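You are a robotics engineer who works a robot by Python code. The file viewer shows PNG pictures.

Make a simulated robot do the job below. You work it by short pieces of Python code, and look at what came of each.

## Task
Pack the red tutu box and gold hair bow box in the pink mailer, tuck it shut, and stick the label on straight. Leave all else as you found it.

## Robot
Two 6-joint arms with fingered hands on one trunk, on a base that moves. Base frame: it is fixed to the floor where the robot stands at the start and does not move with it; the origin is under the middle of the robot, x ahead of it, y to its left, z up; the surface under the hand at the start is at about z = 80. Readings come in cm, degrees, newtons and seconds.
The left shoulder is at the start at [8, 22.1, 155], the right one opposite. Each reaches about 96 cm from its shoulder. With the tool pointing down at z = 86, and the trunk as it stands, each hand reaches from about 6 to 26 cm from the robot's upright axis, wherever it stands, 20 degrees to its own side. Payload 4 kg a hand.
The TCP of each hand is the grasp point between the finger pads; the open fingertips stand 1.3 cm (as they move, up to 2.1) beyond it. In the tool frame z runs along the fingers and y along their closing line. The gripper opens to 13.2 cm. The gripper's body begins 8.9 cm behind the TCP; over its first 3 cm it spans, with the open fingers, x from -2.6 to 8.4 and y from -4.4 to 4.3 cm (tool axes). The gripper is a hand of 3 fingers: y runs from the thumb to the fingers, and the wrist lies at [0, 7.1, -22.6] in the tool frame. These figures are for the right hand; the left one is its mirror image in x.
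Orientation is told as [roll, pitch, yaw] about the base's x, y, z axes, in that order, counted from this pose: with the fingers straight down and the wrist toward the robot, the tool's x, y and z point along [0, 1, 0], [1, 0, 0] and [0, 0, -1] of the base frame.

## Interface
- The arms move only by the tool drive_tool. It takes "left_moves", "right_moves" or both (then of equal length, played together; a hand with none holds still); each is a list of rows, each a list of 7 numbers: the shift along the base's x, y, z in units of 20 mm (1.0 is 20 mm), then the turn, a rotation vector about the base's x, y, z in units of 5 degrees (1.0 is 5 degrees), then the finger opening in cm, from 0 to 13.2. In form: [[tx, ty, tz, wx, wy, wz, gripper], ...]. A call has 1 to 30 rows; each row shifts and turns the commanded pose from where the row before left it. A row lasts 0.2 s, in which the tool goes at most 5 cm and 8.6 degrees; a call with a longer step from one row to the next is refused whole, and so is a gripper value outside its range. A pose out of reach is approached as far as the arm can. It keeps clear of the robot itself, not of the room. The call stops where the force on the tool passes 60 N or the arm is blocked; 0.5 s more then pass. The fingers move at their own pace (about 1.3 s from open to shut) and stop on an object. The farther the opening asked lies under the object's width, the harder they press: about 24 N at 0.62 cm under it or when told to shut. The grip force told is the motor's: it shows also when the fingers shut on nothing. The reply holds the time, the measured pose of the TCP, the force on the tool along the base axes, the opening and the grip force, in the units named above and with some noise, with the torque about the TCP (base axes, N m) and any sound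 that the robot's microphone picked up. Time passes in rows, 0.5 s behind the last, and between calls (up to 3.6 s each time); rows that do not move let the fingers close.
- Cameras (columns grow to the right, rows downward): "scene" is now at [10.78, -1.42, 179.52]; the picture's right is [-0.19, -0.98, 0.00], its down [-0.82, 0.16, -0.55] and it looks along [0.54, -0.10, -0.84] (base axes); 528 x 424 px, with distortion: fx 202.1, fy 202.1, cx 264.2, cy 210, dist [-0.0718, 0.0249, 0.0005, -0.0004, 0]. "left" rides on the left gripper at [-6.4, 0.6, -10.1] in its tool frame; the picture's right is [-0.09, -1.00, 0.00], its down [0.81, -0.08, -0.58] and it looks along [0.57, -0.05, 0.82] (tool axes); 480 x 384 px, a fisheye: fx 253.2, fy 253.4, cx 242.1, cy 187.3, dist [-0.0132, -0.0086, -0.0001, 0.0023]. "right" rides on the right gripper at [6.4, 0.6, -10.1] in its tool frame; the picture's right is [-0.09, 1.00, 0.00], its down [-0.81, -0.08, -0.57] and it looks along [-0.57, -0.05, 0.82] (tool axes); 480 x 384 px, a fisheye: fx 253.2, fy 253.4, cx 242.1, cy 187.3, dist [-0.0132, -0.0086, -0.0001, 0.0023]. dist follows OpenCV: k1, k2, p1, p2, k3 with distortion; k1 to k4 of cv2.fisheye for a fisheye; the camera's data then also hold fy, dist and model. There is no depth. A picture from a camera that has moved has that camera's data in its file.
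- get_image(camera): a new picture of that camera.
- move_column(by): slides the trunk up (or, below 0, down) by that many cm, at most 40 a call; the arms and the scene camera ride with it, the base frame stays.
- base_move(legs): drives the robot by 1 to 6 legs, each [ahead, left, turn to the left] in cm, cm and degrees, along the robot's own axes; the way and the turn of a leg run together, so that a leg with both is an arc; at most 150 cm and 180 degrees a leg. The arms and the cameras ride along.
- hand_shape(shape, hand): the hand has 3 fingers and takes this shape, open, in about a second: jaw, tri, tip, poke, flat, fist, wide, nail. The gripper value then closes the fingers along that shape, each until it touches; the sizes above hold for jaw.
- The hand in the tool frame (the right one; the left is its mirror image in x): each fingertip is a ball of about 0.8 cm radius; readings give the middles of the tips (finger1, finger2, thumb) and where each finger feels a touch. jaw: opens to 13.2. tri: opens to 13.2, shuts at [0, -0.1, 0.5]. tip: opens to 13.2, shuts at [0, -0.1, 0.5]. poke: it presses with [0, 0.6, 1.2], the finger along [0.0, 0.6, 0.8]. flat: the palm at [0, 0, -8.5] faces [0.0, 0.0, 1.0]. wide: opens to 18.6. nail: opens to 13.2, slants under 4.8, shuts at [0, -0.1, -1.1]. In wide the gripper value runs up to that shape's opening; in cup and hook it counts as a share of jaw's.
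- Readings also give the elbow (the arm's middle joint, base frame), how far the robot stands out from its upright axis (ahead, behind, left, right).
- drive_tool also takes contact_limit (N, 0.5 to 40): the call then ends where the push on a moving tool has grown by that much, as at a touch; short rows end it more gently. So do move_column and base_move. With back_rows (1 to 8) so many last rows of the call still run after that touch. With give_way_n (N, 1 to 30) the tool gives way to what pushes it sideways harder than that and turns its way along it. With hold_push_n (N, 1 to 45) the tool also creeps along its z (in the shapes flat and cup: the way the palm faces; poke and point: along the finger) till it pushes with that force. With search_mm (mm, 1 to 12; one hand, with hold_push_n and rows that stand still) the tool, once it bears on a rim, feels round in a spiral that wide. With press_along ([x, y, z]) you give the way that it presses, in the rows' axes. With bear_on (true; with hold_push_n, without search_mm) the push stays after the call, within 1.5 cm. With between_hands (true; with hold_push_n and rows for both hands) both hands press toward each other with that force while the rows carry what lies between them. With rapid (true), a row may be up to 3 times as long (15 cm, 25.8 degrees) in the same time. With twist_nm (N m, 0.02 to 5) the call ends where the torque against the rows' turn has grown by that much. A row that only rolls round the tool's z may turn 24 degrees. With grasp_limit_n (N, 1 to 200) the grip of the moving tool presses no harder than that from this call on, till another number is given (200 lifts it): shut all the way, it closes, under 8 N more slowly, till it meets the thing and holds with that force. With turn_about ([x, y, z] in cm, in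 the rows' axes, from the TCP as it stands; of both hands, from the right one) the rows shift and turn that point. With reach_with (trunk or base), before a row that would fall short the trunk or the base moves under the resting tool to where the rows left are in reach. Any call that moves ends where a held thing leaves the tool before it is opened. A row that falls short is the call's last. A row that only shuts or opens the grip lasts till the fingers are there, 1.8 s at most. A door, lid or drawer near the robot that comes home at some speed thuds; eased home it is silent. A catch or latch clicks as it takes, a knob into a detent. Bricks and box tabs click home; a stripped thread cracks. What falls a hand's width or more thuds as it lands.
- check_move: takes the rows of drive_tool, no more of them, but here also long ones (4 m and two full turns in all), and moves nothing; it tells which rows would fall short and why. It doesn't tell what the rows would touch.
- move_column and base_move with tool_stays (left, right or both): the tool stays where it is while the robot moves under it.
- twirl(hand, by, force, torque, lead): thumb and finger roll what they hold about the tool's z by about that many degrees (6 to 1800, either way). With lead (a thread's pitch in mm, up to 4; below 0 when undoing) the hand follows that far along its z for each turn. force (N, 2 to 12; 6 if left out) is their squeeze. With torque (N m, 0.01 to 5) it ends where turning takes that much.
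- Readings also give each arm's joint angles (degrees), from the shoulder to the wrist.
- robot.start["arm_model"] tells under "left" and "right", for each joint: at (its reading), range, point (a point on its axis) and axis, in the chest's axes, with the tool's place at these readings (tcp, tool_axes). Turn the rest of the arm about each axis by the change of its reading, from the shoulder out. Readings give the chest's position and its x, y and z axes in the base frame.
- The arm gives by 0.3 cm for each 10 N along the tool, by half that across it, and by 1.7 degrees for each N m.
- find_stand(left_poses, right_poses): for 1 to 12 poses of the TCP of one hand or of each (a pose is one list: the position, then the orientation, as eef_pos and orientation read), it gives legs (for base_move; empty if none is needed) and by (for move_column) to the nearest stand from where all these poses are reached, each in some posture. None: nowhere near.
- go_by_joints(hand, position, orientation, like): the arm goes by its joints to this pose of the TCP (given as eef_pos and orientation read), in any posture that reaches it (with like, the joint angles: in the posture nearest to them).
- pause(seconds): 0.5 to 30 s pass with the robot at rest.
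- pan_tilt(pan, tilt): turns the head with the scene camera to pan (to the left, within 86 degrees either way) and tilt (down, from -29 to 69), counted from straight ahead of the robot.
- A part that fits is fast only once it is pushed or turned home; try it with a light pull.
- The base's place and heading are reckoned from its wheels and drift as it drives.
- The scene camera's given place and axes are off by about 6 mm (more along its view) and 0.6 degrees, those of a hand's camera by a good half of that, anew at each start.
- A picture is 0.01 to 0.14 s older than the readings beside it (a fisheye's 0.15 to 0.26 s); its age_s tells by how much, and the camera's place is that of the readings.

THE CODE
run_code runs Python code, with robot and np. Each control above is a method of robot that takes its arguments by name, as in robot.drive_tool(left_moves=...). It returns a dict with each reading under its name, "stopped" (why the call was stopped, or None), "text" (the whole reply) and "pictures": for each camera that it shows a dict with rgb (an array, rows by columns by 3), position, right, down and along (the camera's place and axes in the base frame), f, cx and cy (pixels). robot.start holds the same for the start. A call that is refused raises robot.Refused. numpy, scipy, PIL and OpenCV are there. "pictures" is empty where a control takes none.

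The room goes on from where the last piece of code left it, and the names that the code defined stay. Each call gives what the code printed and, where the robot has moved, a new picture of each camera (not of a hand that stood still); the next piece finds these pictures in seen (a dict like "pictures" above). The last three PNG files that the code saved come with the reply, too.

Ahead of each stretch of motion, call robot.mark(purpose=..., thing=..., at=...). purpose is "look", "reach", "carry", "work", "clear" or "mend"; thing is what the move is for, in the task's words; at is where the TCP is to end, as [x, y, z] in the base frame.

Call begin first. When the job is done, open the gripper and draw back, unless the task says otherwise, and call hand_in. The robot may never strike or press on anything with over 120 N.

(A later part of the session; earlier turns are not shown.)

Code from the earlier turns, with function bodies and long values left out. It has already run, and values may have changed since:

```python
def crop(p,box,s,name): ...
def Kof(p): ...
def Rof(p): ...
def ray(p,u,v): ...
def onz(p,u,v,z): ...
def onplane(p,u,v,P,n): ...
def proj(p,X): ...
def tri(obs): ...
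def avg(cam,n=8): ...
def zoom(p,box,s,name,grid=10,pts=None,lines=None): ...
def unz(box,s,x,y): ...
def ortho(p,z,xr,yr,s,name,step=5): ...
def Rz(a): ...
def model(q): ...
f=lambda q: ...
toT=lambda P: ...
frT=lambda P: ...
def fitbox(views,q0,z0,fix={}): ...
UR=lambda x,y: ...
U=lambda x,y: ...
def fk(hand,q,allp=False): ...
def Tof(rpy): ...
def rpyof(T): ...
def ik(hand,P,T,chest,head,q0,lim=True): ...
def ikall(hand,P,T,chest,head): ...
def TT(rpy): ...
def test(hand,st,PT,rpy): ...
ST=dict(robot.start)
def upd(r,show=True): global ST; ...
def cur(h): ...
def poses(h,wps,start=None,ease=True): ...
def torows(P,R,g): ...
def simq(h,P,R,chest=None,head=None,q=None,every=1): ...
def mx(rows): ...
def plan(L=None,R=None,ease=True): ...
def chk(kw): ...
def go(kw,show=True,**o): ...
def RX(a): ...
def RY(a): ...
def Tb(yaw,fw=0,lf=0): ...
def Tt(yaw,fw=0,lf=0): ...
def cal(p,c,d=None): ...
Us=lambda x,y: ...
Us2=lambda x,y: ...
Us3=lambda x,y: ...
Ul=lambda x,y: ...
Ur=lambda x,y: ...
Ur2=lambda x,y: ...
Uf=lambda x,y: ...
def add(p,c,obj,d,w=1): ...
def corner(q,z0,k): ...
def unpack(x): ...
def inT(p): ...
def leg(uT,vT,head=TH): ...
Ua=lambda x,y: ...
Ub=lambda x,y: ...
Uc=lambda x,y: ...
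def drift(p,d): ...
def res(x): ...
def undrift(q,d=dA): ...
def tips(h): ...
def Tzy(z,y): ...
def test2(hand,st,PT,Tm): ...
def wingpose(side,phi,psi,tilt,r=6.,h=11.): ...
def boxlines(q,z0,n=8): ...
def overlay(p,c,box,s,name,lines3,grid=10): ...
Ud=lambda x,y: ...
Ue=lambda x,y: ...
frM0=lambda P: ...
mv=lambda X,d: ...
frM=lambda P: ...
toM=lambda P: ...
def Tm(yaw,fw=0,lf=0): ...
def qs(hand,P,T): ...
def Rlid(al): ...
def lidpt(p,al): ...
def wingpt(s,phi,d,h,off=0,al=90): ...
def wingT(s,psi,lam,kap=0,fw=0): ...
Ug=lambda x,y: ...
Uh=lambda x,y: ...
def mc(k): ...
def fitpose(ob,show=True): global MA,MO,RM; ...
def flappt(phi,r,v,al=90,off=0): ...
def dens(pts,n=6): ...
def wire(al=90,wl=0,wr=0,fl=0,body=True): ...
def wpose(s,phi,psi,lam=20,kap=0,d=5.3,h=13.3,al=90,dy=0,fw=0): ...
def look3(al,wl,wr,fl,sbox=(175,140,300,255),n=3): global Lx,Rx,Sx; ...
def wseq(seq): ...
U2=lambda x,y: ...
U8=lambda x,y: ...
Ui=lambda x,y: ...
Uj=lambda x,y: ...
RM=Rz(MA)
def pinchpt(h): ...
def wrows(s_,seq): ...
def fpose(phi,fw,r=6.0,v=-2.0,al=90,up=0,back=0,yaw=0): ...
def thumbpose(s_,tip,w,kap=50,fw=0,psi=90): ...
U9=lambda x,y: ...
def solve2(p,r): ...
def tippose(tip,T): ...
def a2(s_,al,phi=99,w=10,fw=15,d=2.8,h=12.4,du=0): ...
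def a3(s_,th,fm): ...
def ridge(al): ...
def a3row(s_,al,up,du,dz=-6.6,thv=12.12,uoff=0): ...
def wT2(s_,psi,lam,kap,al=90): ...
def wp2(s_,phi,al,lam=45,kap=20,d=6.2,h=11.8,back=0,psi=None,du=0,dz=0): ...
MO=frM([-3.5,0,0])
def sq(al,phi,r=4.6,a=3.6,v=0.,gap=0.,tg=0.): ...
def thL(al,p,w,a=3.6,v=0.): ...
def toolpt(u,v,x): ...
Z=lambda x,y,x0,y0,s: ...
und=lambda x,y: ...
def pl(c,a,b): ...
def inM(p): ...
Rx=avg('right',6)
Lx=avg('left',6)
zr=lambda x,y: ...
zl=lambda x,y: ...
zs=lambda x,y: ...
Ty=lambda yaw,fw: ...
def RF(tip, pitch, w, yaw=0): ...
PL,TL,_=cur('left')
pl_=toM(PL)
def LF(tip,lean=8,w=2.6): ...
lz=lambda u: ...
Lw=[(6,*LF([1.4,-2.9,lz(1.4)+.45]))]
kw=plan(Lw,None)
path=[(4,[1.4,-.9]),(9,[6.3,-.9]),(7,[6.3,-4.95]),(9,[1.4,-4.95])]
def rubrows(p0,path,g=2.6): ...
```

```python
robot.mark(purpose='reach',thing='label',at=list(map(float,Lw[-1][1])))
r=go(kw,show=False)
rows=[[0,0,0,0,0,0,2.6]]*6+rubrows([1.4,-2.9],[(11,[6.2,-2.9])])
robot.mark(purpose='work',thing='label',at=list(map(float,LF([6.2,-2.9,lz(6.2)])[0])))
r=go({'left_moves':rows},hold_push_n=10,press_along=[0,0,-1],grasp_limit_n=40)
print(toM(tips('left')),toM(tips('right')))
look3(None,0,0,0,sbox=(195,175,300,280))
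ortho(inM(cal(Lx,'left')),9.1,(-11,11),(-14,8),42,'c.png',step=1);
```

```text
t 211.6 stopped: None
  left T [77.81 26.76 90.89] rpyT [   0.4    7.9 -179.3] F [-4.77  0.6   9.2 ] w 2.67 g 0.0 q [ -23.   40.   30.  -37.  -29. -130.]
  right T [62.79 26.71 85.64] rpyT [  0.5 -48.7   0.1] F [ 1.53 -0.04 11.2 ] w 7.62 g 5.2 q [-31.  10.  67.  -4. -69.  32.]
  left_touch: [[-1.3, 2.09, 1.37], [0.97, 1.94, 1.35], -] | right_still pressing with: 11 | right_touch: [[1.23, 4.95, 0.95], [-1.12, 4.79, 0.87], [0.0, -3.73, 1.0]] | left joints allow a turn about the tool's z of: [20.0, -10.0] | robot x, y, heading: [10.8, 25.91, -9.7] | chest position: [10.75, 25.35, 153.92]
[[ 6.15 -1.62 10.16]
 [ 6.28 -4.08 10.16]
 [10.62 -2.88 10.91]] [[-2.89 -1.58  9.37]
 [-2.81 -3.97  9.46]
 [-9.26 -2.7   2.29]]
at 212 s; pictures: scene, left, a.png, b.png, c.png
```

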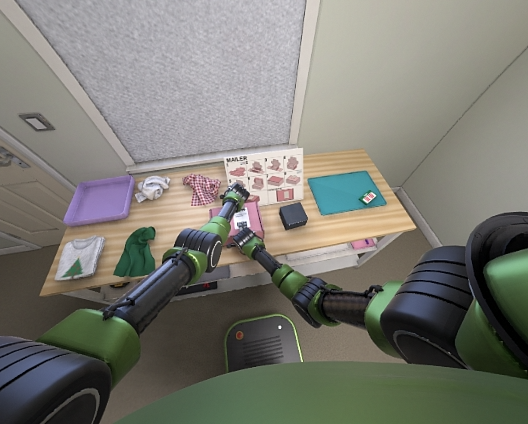

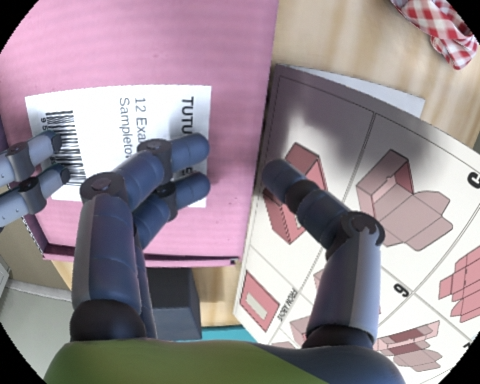

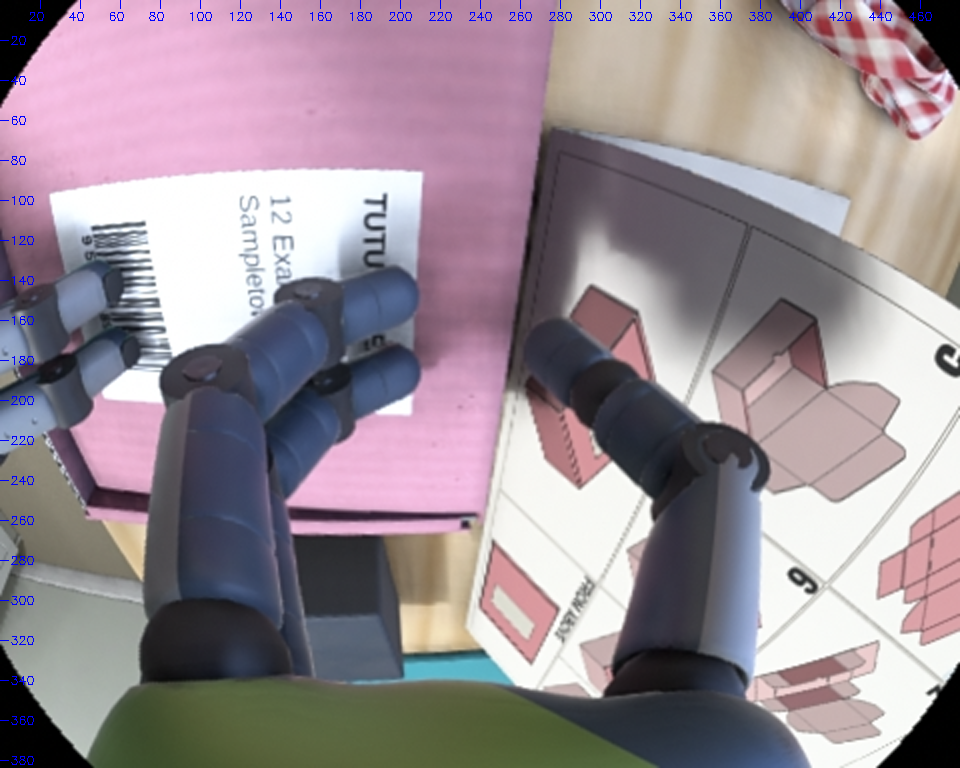

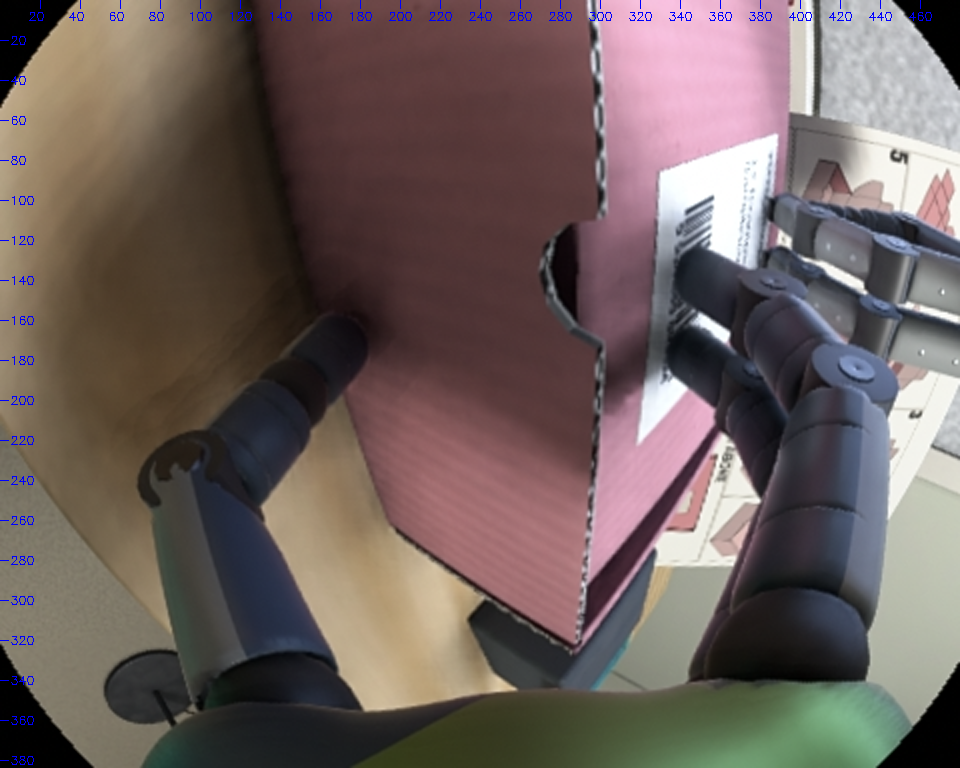

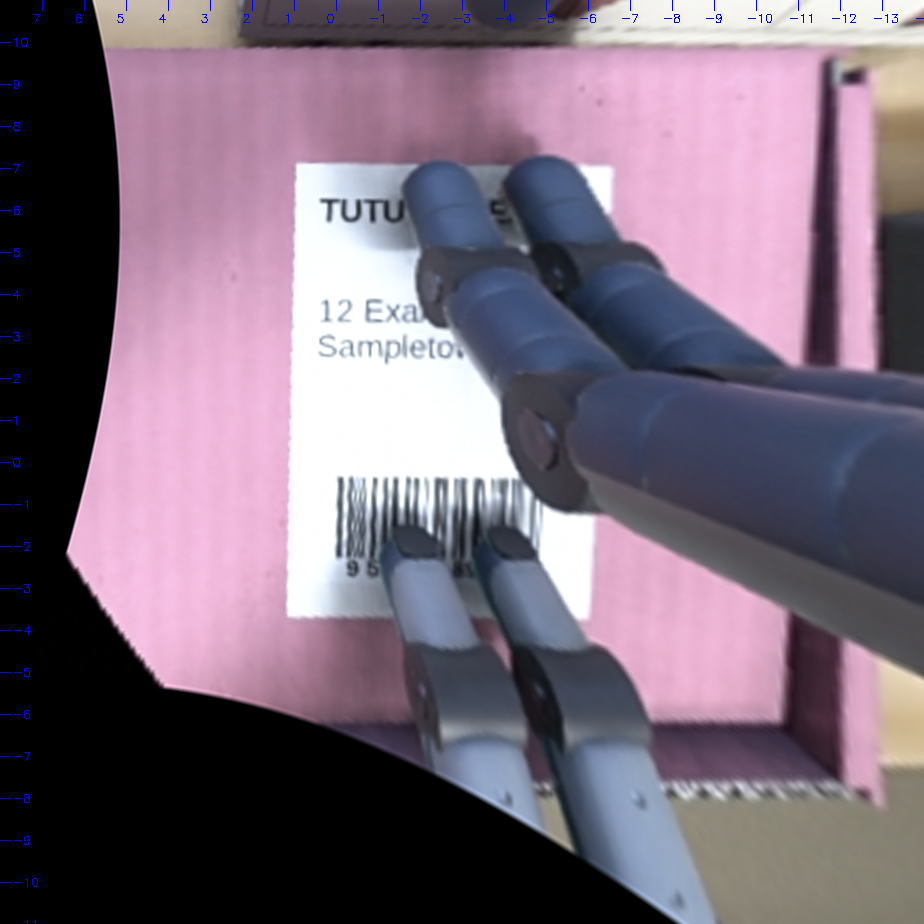

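```python
P,T,_=cur('right'); print(ST['right_touch'],ST['right_fingertips'])
print('thumb contact',toM(P+T@np.array([0,-3.73,1.0])),'finger contact',toM(P+T@np.array([1.23,4.95,.95])))
cR,cL=cal(Rx,'right'),cal(Lx,'left')
print('wall top',[toM(onz(cR,*Z(*p,0,0,2),MO[2]+9.4)) for p in [(597,5),(600,400),(578,645)]],'cam',toM(cR['position']))
print('wall foot',[toM(onz(cR,*Z(*p,0,0,2),MO[2])) for p in [(252,5),(303,270),(393,525)]])
zoom(Rx,(240,80,400,340),4,'a.png'); zoom(Lx,(10,220,260,290),4,'b.png')
```

```text
[[1.23, 4.95, 0.95], [-1.12, 4.79, 0.87], [0.0, -3.73, 1.0]] [[1.17, 5.25, 0.5], [-1.22, 5.39, 0.5], [-0.03, -4.26, 0.39]]
thumb contact [-8.45 -2.68  2.29] finger contact [-2.75 -1.52  8.85]
wall top [array([-7.92,  4.18,  9.4 ]), array([-8.01, -1.81,  9.4 ]), array([ -8.05, -11.33,   9.4 ])] cam [-13.83   3.41  12.59]
wall foot [array([-7.78,  6.32,  0.  ]), array([-7.89, -1.35,  0.  ]), array([ -7.61, -12.8 ,   0.  ])]
at 212 s; pictures: a.png, b.png
```

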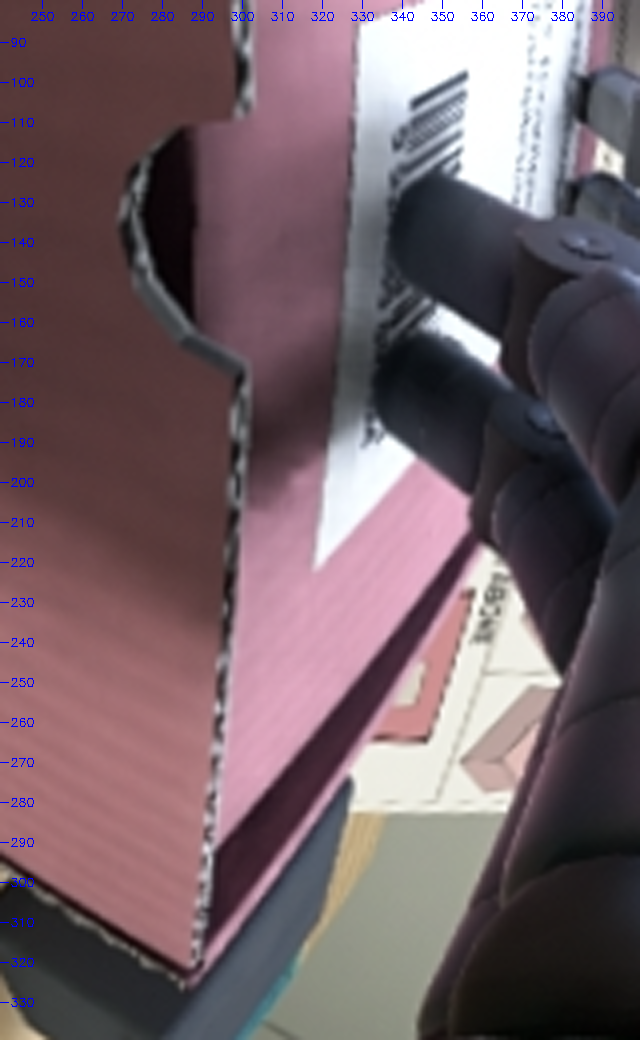

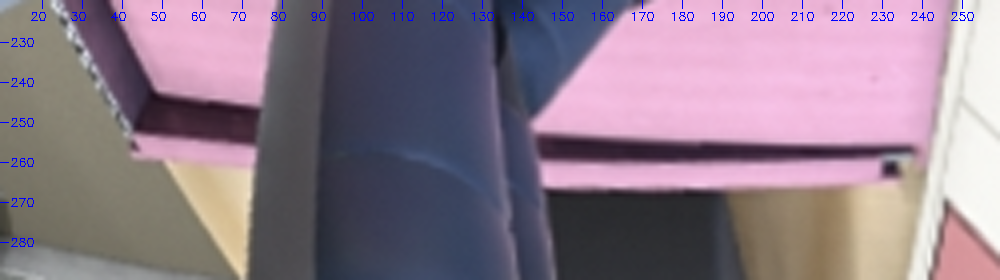

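```python
t=toM(tips('left')); f0=(t[0]+t[1])/2
rows=rubrows(f0[:2],[(5,[6.45,-.95])])+[[0,0,0,0,0,0,2.6]]
robot.mark(purpose='work',thing='label',at=list(map(float,LF([6.45,-.95,lz(6.45)])[0])))
r=go({'left_moves':rows},hold_push_n=10,press_along=[0,0,-1],bear_on=True)
print(toM(tips('left')))
Rw=[(3,*RF([-3.7,-2.8,11.2],42,7.4)),(5,*RF([-9.9,-2.9,11.0],38,4.0)),(5,*RF([-9.35,-2.9,7.7],35,1.5))]
kw=plan(None,Rw); print(mx(kw['right_moves']))
c=robot.check_move(**kw)['text']; print(c[:60])
if 'fall short' not in c and r['stopped'] is None:
    robot.mark(purpose='reach',thing='pink mailer',at=list(map(float,Rw[-1][1])))
    r=go(kw)
    print(toM(tips('left')),toM(tips('right')))
look3(None,0,0,0,sbox=(195,175,300,280))
ortho(inM(cal(Lx,'left')),9.1,(-11,11),(-14,8),42,'c.png',step=1);
```

```text
t 213.5 stopped: None
  left T [78.24 28.41 90.9 ] rpyT [   0.4    8.4 -179.1] F [ 0.66 -5.06 11.1 ] w 2.71 g 0.1 q [ -21.   38.   32.  -34.  -29. -134.]
  right T [62.79 26.71 85.63] rpyT [  0.5 -48.7   0.2] F [-0.59 -0.71 11.2 ] w 7.64 g 5.1 q [-31.  10.  67.  -4. -69.  32.]
  left_still pressing with: 10 | left_touch: [[-1.35, 1.96, 1.27], [0.9, 1.92, 1.35], -] | right_still pressing with: 11 | right_touch: [[1.19, 4.9, 0.89], [-1.16, 4.96, 0.96], [0.0, -3.61, 0.93]] | left joints allow a turn about the tool's z of: [10.0, -20.0] | robot x, y, heading: [10.81, 25.91, -9.7] | chest position: [10.82, 25.4, 153.99]
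[[ 6.9  -0.02 10.27]
 [ 6.79 -2.4  10.25]
 [11.07 -1.23 10.94]]
(np.float64(1.59), np.float64(0.9))
every row is in reach
right fingertips at the last pose, as 
t 216.8 stopped: None
  left T [78.28 28.4  90.93] rpyT [   0.5    8.2 -179.3] F [ 1.34 -1.29  9.6 ] w 2.67 g 0.0 q [ -21.   38.   34.  -33.  -30. -135.]
  right T [58.7  26.25 85.95] rpyT [ -0.5 -54.1   1. ] F [-0.46  0.33 -1.1 ] w 1.43 g 0.1 q [-36.   1.  76.  -9. -66.  38.]
  left_still pressing with: 10 | left_touch: [[-1.63, 2.11, 1.41], [1.0, 2.03, 1.38], -] | right joints allow a turn about the tool's z of: [90.0, -220.0] | robot x, y, heading: [10.8, 25.91, -9.7] | chest position: [10.9, 25.44, 153.89]
[[ 6.77 -0.07 10.29]
 [ 6.69 -2.39 10.21]
 [11.12 -1.25 10.96]] [[ -9.53  -1.91   7.01]
 [ -9.55  -4.35   7.08]
 [-11.51  -3.12   4.58]]
at 217 s; pictures: scene, right, left, a.png, b.png, c.png
```

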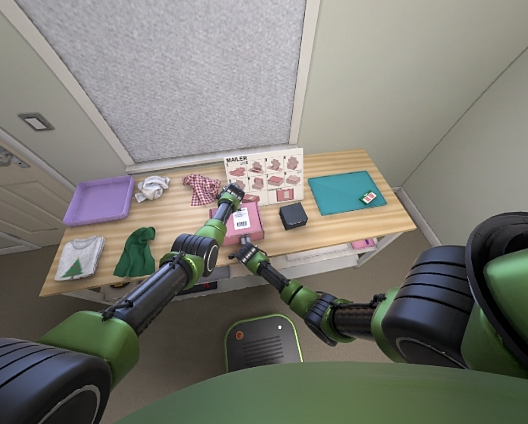

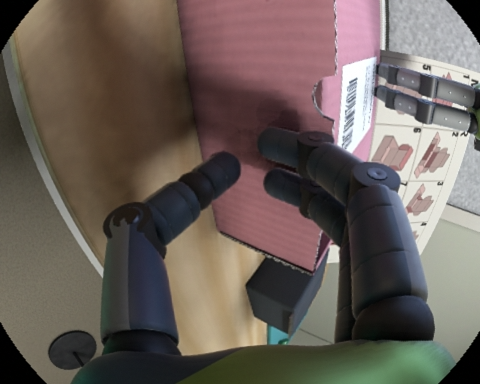

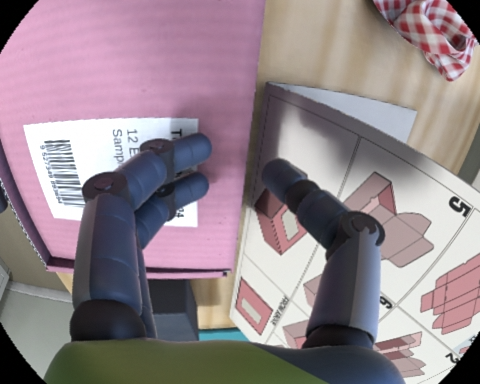

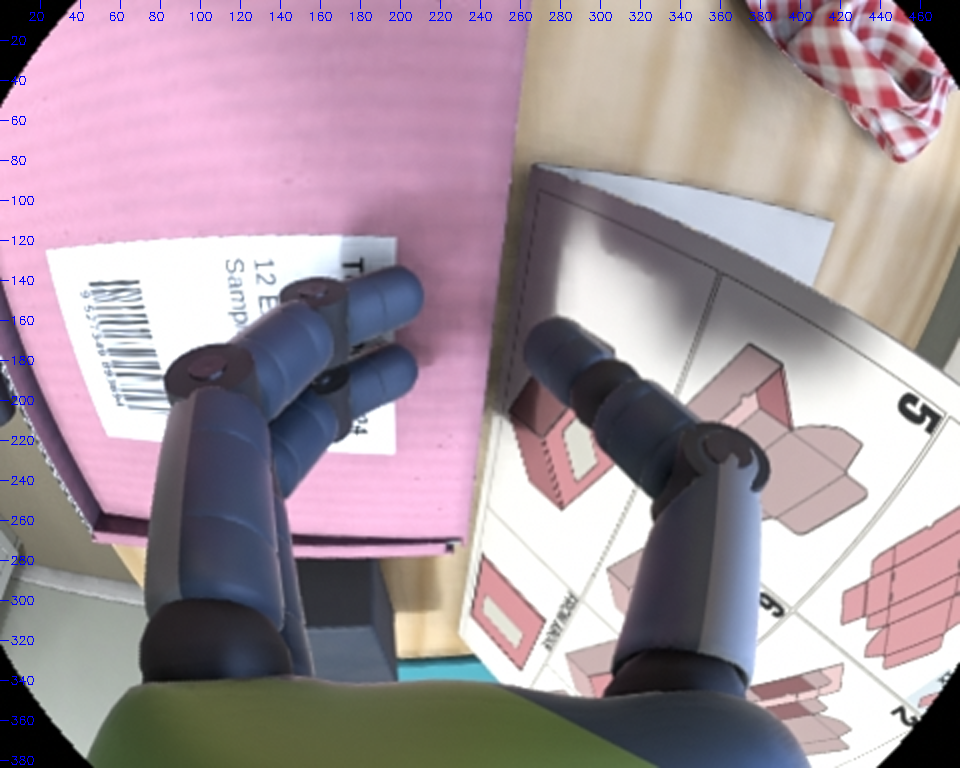

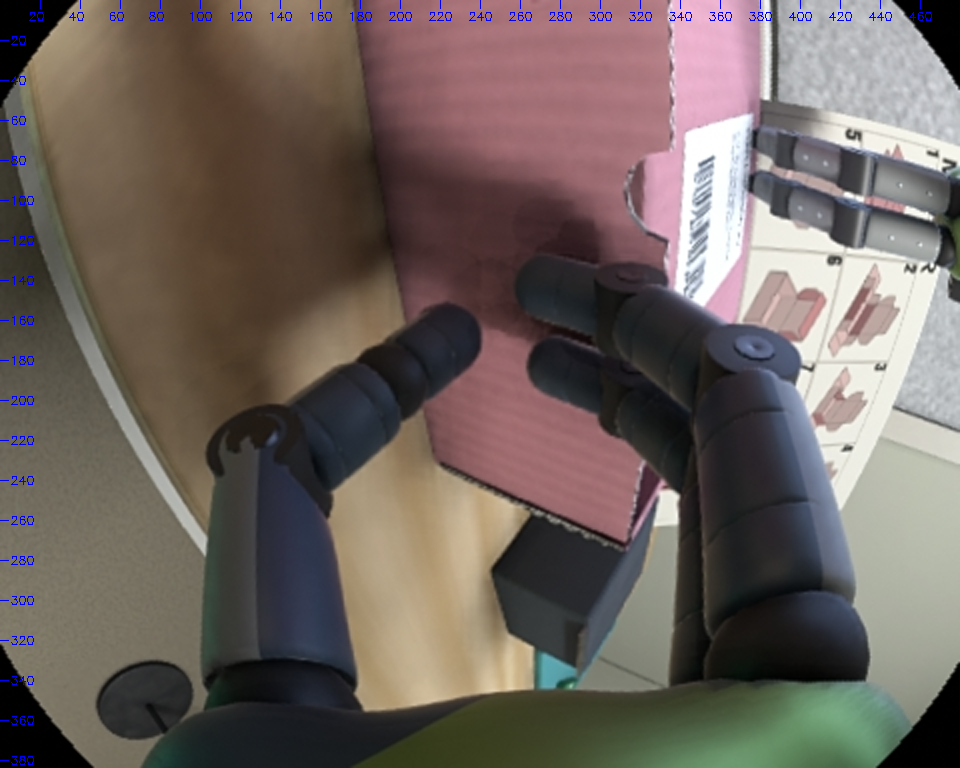

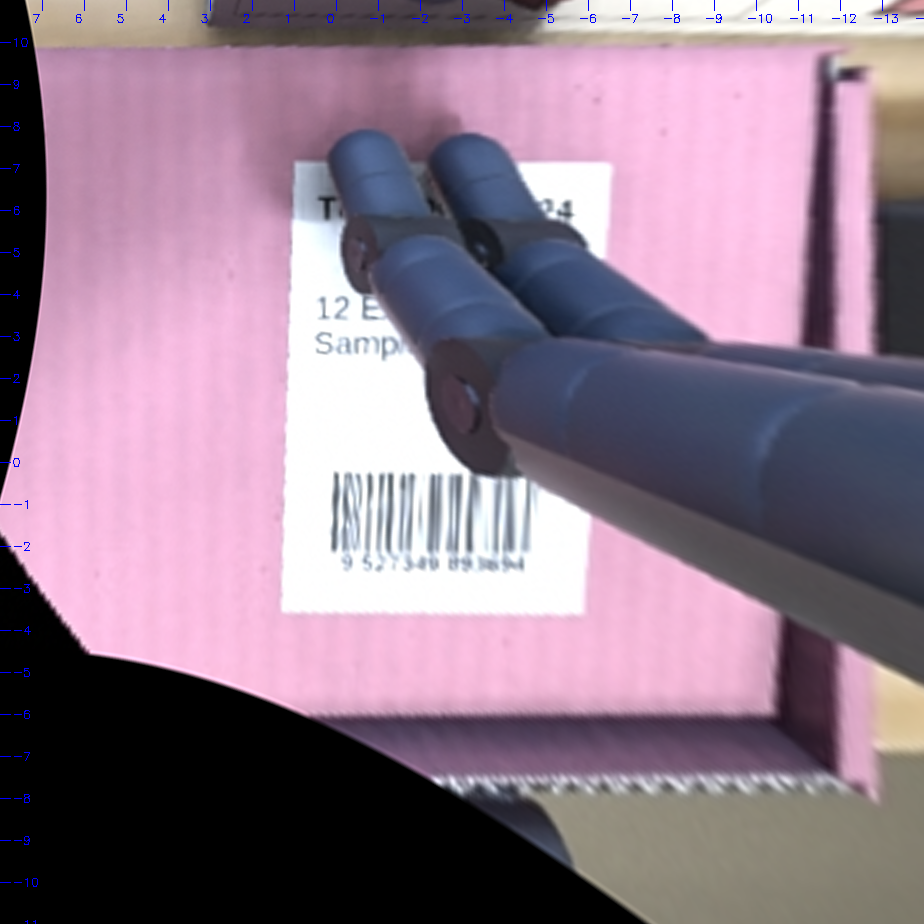

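```python
t=toM(tips('left')); f0=(t[0]+t[1])/2
rows=rubrows(f0[:2],[(2,[6.0,-.85]),(18,[-3.7,-.75])])
c=robot.check_move(left_moves=rows)['text']; print(c[:300])
c2=robot.check_move(left_moves=rubrows(f0[:2],[(2,[6.0,-5]),(6,[-3.9,-5])]))['text']; print(c2[:300])
if 'fall short' not in c:
    robot.mark(purpose='work',thing='label',at=list(map(float,LF([-3.7,-.75,lz(-3.7)])[0])))
    r=go({'left_moves':rows},hold_push_n=10,press_along=[0,0,-1])
    print(toM(tips('left')),toM(tips('right')))
    look3(None,0,0,0,sbox=(195,175,300,280))
    ortho(inM(cal(Lx,'left')),8.9,(-11,11),(-14,8),42,'c.png',step=1);
```

```text
every row is in reach
left fingertips at the last pose, as now bent (base frame): [[69.6, 18.7, 88.9], [69.3, 16.3, 88.9], [73.8, 16.9, 89.6]]
every row is in reach
left fingertips at the last pose, as now bent (base frame): [[68.7, 14.6, 88.8], [68.5, 12.2, 88.9], [72.9, 12.7, 89.6]]
t 221.3 stopped: None
  left T [68.03 29.04 90.51] rpyT [   0.4    8.3 -179.3] F [ 3.57 -0.1   8.4 ] w 2.58 g 0.0 q [ -25.   16.   69.  -28.  -42. -141.]
  right T [58.7  26.27 85.95] rpyT [ -0.6 -54.1   1. ] F [ 0.03  0.41 -0.2 ] w 1.46 g 0.0 q [-36.   1.  76.  -9. -66.  38.]
  left_touch: [[-1.35, 1.99, 1.46], [0.69, 1.93, 1.35], -] | left joints allow a turn about the tool's z of: [10.0, -110.0] | robot x, y, heading: [10.81, 25.91, -9.7] | chest position: [10.88, 25.48, 153.89]
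[[-3.47  0.72  9.86]
 [-3.56 -1.6   9.79]
 [ 0.87 -0.47 10.55]] [[ -9.52  -1.89   7.01]
 [ -9.54  -4.33   7.08]
 [-11.51  -3.1    4.58]]
at 221 s; pictures: scene, left, a.png, b.png, c.png
```

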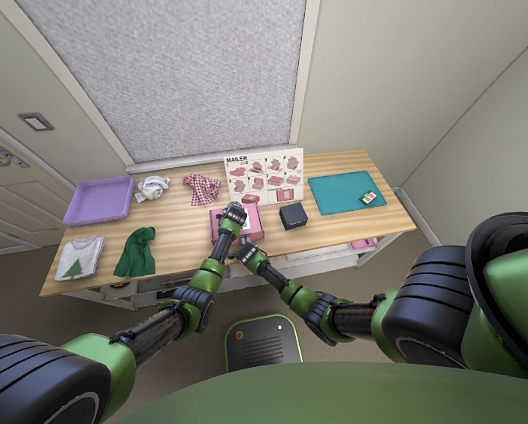

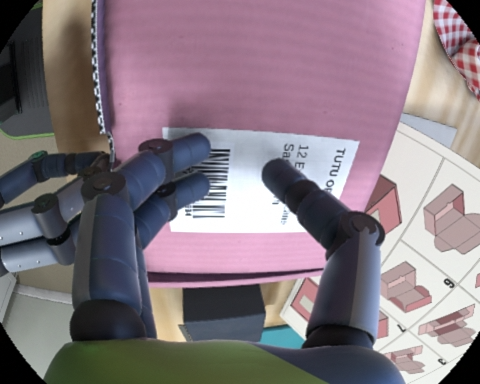

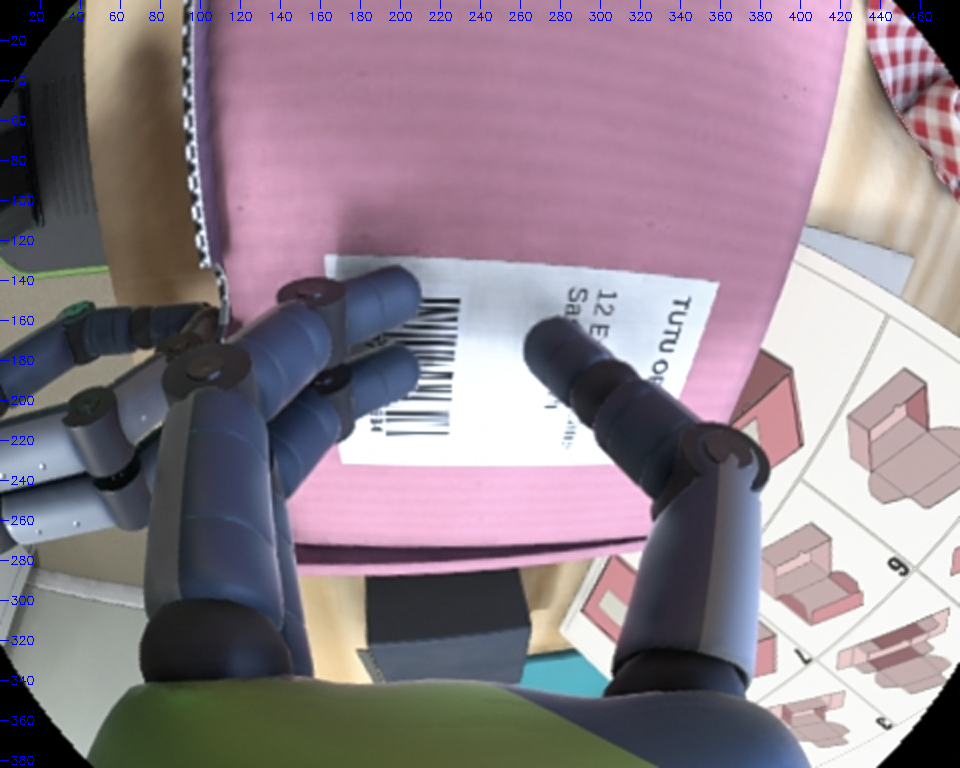

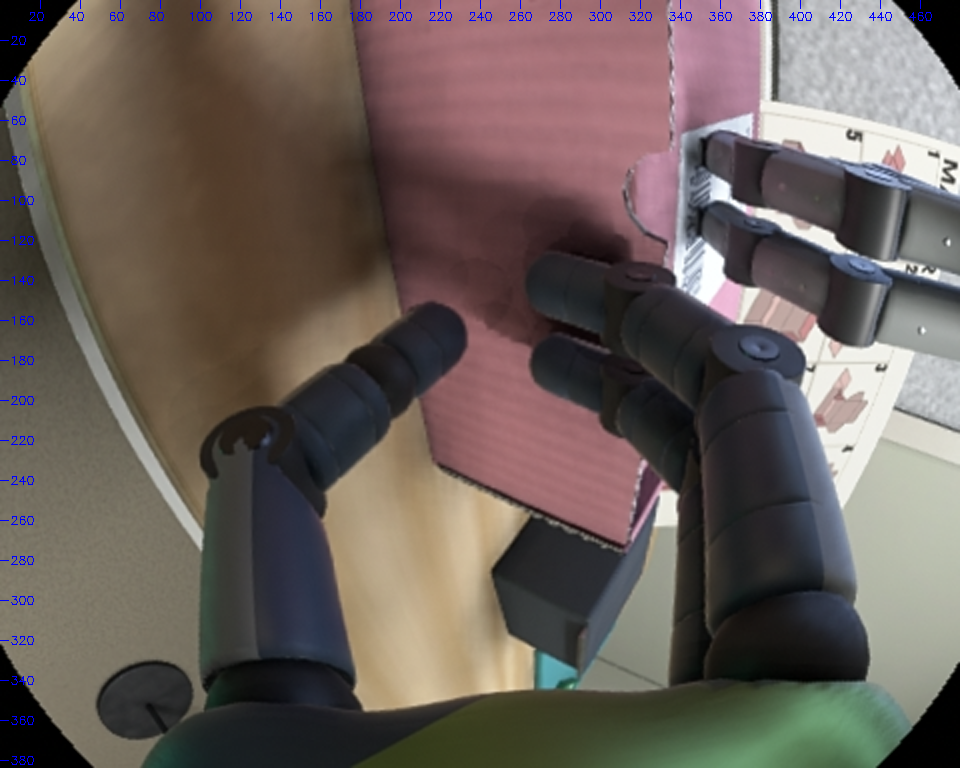

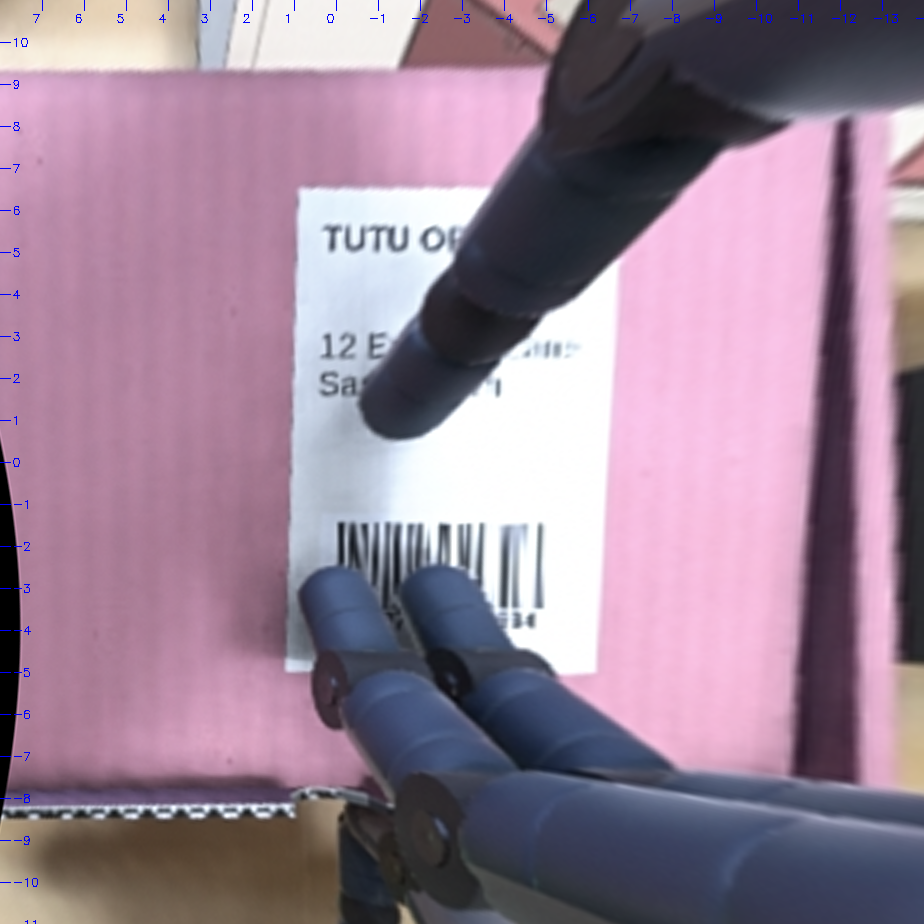

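```python
t=toM(tips('left')); f0=(t[0]+t[1])/2
robot.mark(purpose='work',thing='label',at=list(map(float,LF([-4.3,-.6,lz(-4.3)])[0])))
r=go({'left_moves':rubrows(f0[:2],[(2,[-4.35,-.6])])},hold_push_n=10,press_along=[0,0,-1],show=False)
t=toM(tips('left')); print(t); f0=(t[0]+t[1])/2
Lw=[(2,*LF([f0[0]+.3,f0[1]-.2,f0[2]+1.1])),(4,*LF([3.0,-4.0,11.6])),(3,*LF([6.0,-5.0,10.8]))]
kw=plan(Lw,None); print(mx(kw['left_moves']))
robot.mark(purpose='reach',thing='label',at=list(map(float,Lw[-1][1])))
r=go(kw,show=False)
t=toM(tips('left')); print(t); f0=(t[0]+t[1])/2
rows=[[0,0,0,0,0,0,2.6]]*6+rubrows(f0[:2],[(20,[-4.4,-4.85])])
robot.mark(purpose='work',thing='label',at=list(map(float,LF([-4.4,-4.85,lz(-4.4)])[0])))
r=go({'left_moves':rows},hold_push_n=10,press_along=[0,0,-1])
print(toM(tips('left')),toM(tips('right')))
look3(None,0,0,0,sbox=(195,175,300,280))
ortho(inM(cal(Lx,'left')),8.9,(-11,11),(-14,8),42,'c.png',step=1);
```

```text
[[-4.4   0.68  9.83]
 [-4.7  -1.76  9.89]
 [-0.23 -0.57 10.53]]
(np.float64(3.0), np.float64(0.23))
[[ 5.97 -3.76 10.41]
 [ 6.05 -6.19 10.32]
 [10.4  -5.01 11.02]]
t 230.8 stopped: None
  left T [67.52 24.48 90.29] rpyT [  -0.1    7.9 -179. ] F [1.91 0.12 9.9 ] w 2.75 g 0.0 q [ -30.   19.   64.  -33.  -44. -133.]
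  right T [58.65 26.26 85.96] rpyT [ -0.4 -53.9   1.1] F [-2.07 -0.35  0.6 ] w 1.49 g 0.1 q [-36.   1.  76.  -9. -66.  38.]
  left_touch: [[-1.23, 2.12, 1.29], [0.98, 2.05, 1.4], -] | right_touch: [[1.22, 1.99, 1.28], -, -] | left joints allow a turn about the tool's z of: [20.0, -90.0] | robot x, y, heading: [10.8, 25.91, -9.7] | chest position: [10.85, 25.47, 153.89]
[[-4.13 -3.75  9.67]
 [-4.05 -6.18  9.59]
 [ 0.3  -5.01 10.31]] [[ -9.57  -1.89   7.02]
 [ -9.58  -4.24   7.05]
 [-11.56  -3.11   4.59]]
at 231 s; pictures: scene, left, a.png, b.png, c.png
```

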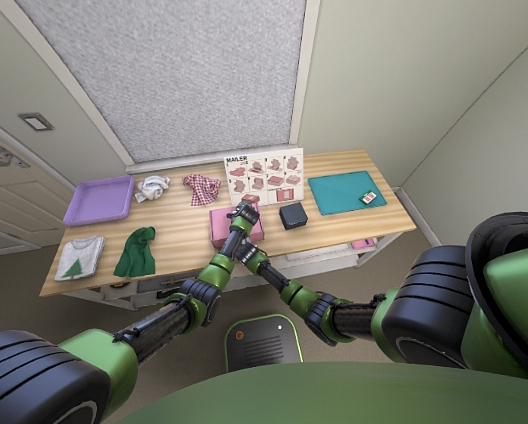

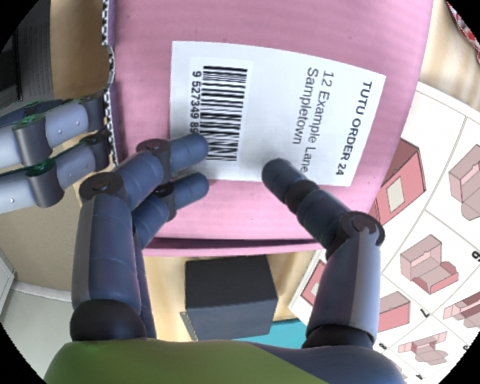

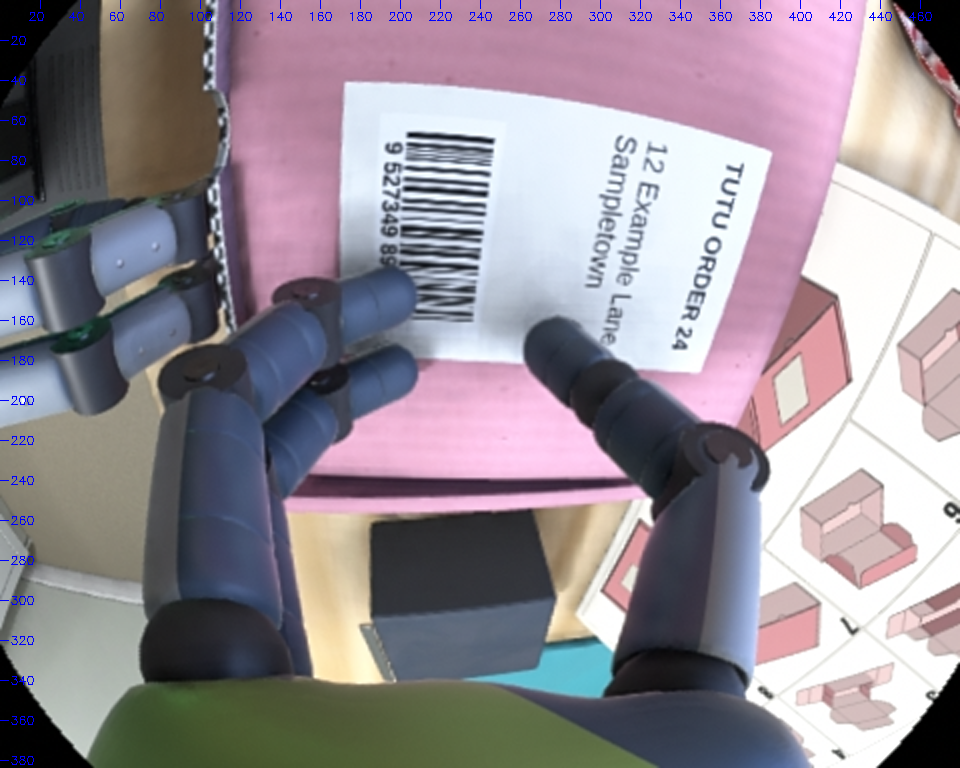

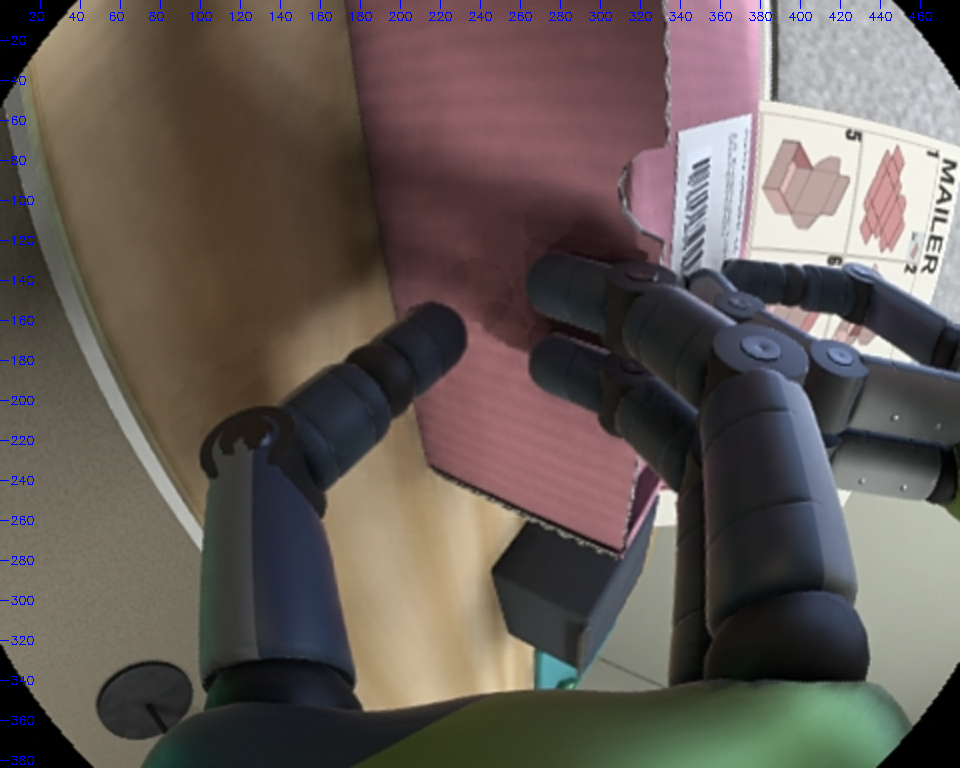

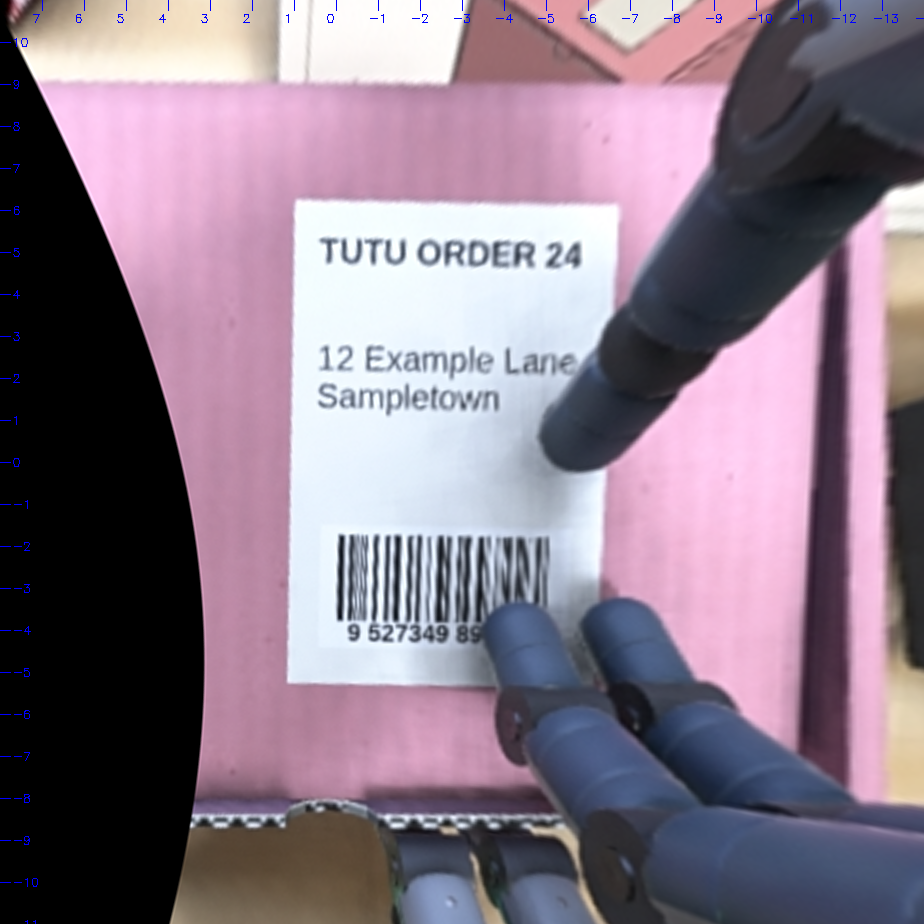

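```python
pl_=toM(cur('left')[0]); pr=toM(cur('right')[0])
Lw=[(3,frM(pl_+[0,.2,3.2]),Tm(180,8),3.2),(11,frM([-15,19,27]),Tm(180,10),8)]
Rw=[(3,frM(pr+[-2.6,-.3,1.0]),Tm(0,54),2.2),(11,frM([-24,-20,20]),Tm(0,56),8)]
kw=plan(Lw,Rw); print(mx(kw['left_moves']),mx(kw['right_moves']))
c=robot.check_move(**kw)['text']; print(c[:60])
if 'fall short' not in c:
    robot.mark(purpose='clear',thing='pink mailer',at=list(map(float,Lw[-1][1])))
    r=go(kw)
    Sx=avg('scene',10); Lx=avg('left',5); Rx=avg('right',5)
    zoom(Sx,(195,185,320,262),8,'a.png'); zoom(Lx,(0,0,480,384),2,'b.png',20); zoom(Sx,(30,130,430,310),2.5,'c.png',0)
```

```text
(np.float64(4.45), np.float64(0.2)) (np.float64(3.29), np.float64(0.2))
left hand would fall short: row 13, 14 (row 13: joint 6 at i
at 231 s; pictures: scene
```

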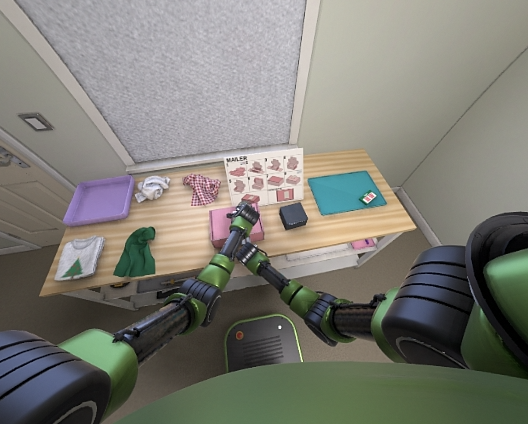

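```python
Lw=[(3,frM(pl_+[0,.2,3.2]),Tm(180,8),3.2),(12,frM([-14,16,26]),Tm(198,10),8)]
Rw=[(3,frM(pr+[-2.6,-.3,1.0]),Tm(0,54),2.2),(12,frM([-24,-20,20]),Tm(0,56),8)]
simq('left',*poses('left',Lw)[:2],every=5)
kw=plan(Lw,Rw); print(mx(kw['left_moves']),mx(kw['right_moves']))
c=robot.check_move(**kw)['text']; print(c[:200])
if 'fall short' not in c:
    robot.mark(purpose='clear',thing='pink mailer',at=list(map(float,Lw[-1][1])))
    r=go(kw)
    Sx=avg('scene',10); Lx=avg('left',5); Rx=avg('right',5)
    zoom(Sx,(195,185,320,262),8,'a.png'); zoom(Lx,(0,0,480,384),2,'b.png',20); zoom(Sx,(30,130,430,310),3,'c.png',0)
```

```text
0 [ -30.   20.   62.  -33.  -44. -133.] 0.0
5 [ -29.   17.   74.  -30.  -52. -137.] 0.0
10 [ -24.    6.   98.  -28.  -64. -140.] 0.0
15 [ -11.   -8.  122.  -22.  -70. -150.] 0.0
(np.float64(3.63), np.float64(1.66)) (np.float64(3.01), np.float64(0.18))
every row is in reach
left fingertips at the last pose, as now bent (base frame): [[59.5, 36.4, 104.7], [60.0, 34.1, 104.8], [64.1, 36.0, 105.6]]
right fingertips at the last pose, as now bent (base f
t 234.5 stopped: None
  left T [ 55.02  45.36 105.46] rpyT [   2.9    9.5 -161. ] F [-0.1   0.59  0.5 ] w 7.94 g 0.0 q [ -11.   -9.  123.  -22.  -69. -150.]
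  right T [45.79  9.21 99.84] rpyT [  0.1 -56.2   0.4] F [ 0.36  0.26 -0.3 ] w 7.96 g 0.1 q [-14. -33. 126.  -4. -77.  14.]
  left joints allow a turn about the tool's z of: [10.0, -70.0] | right joints allow a turn about the tool's z of: [140.0, -190.0] | robot x, y, heading: [10.8, 25.91, -9.7] | chest position: [10.83, 25.42, 153.87]
at 234 s; pictures: scene, right, left, a.png, b.png, c.png
```

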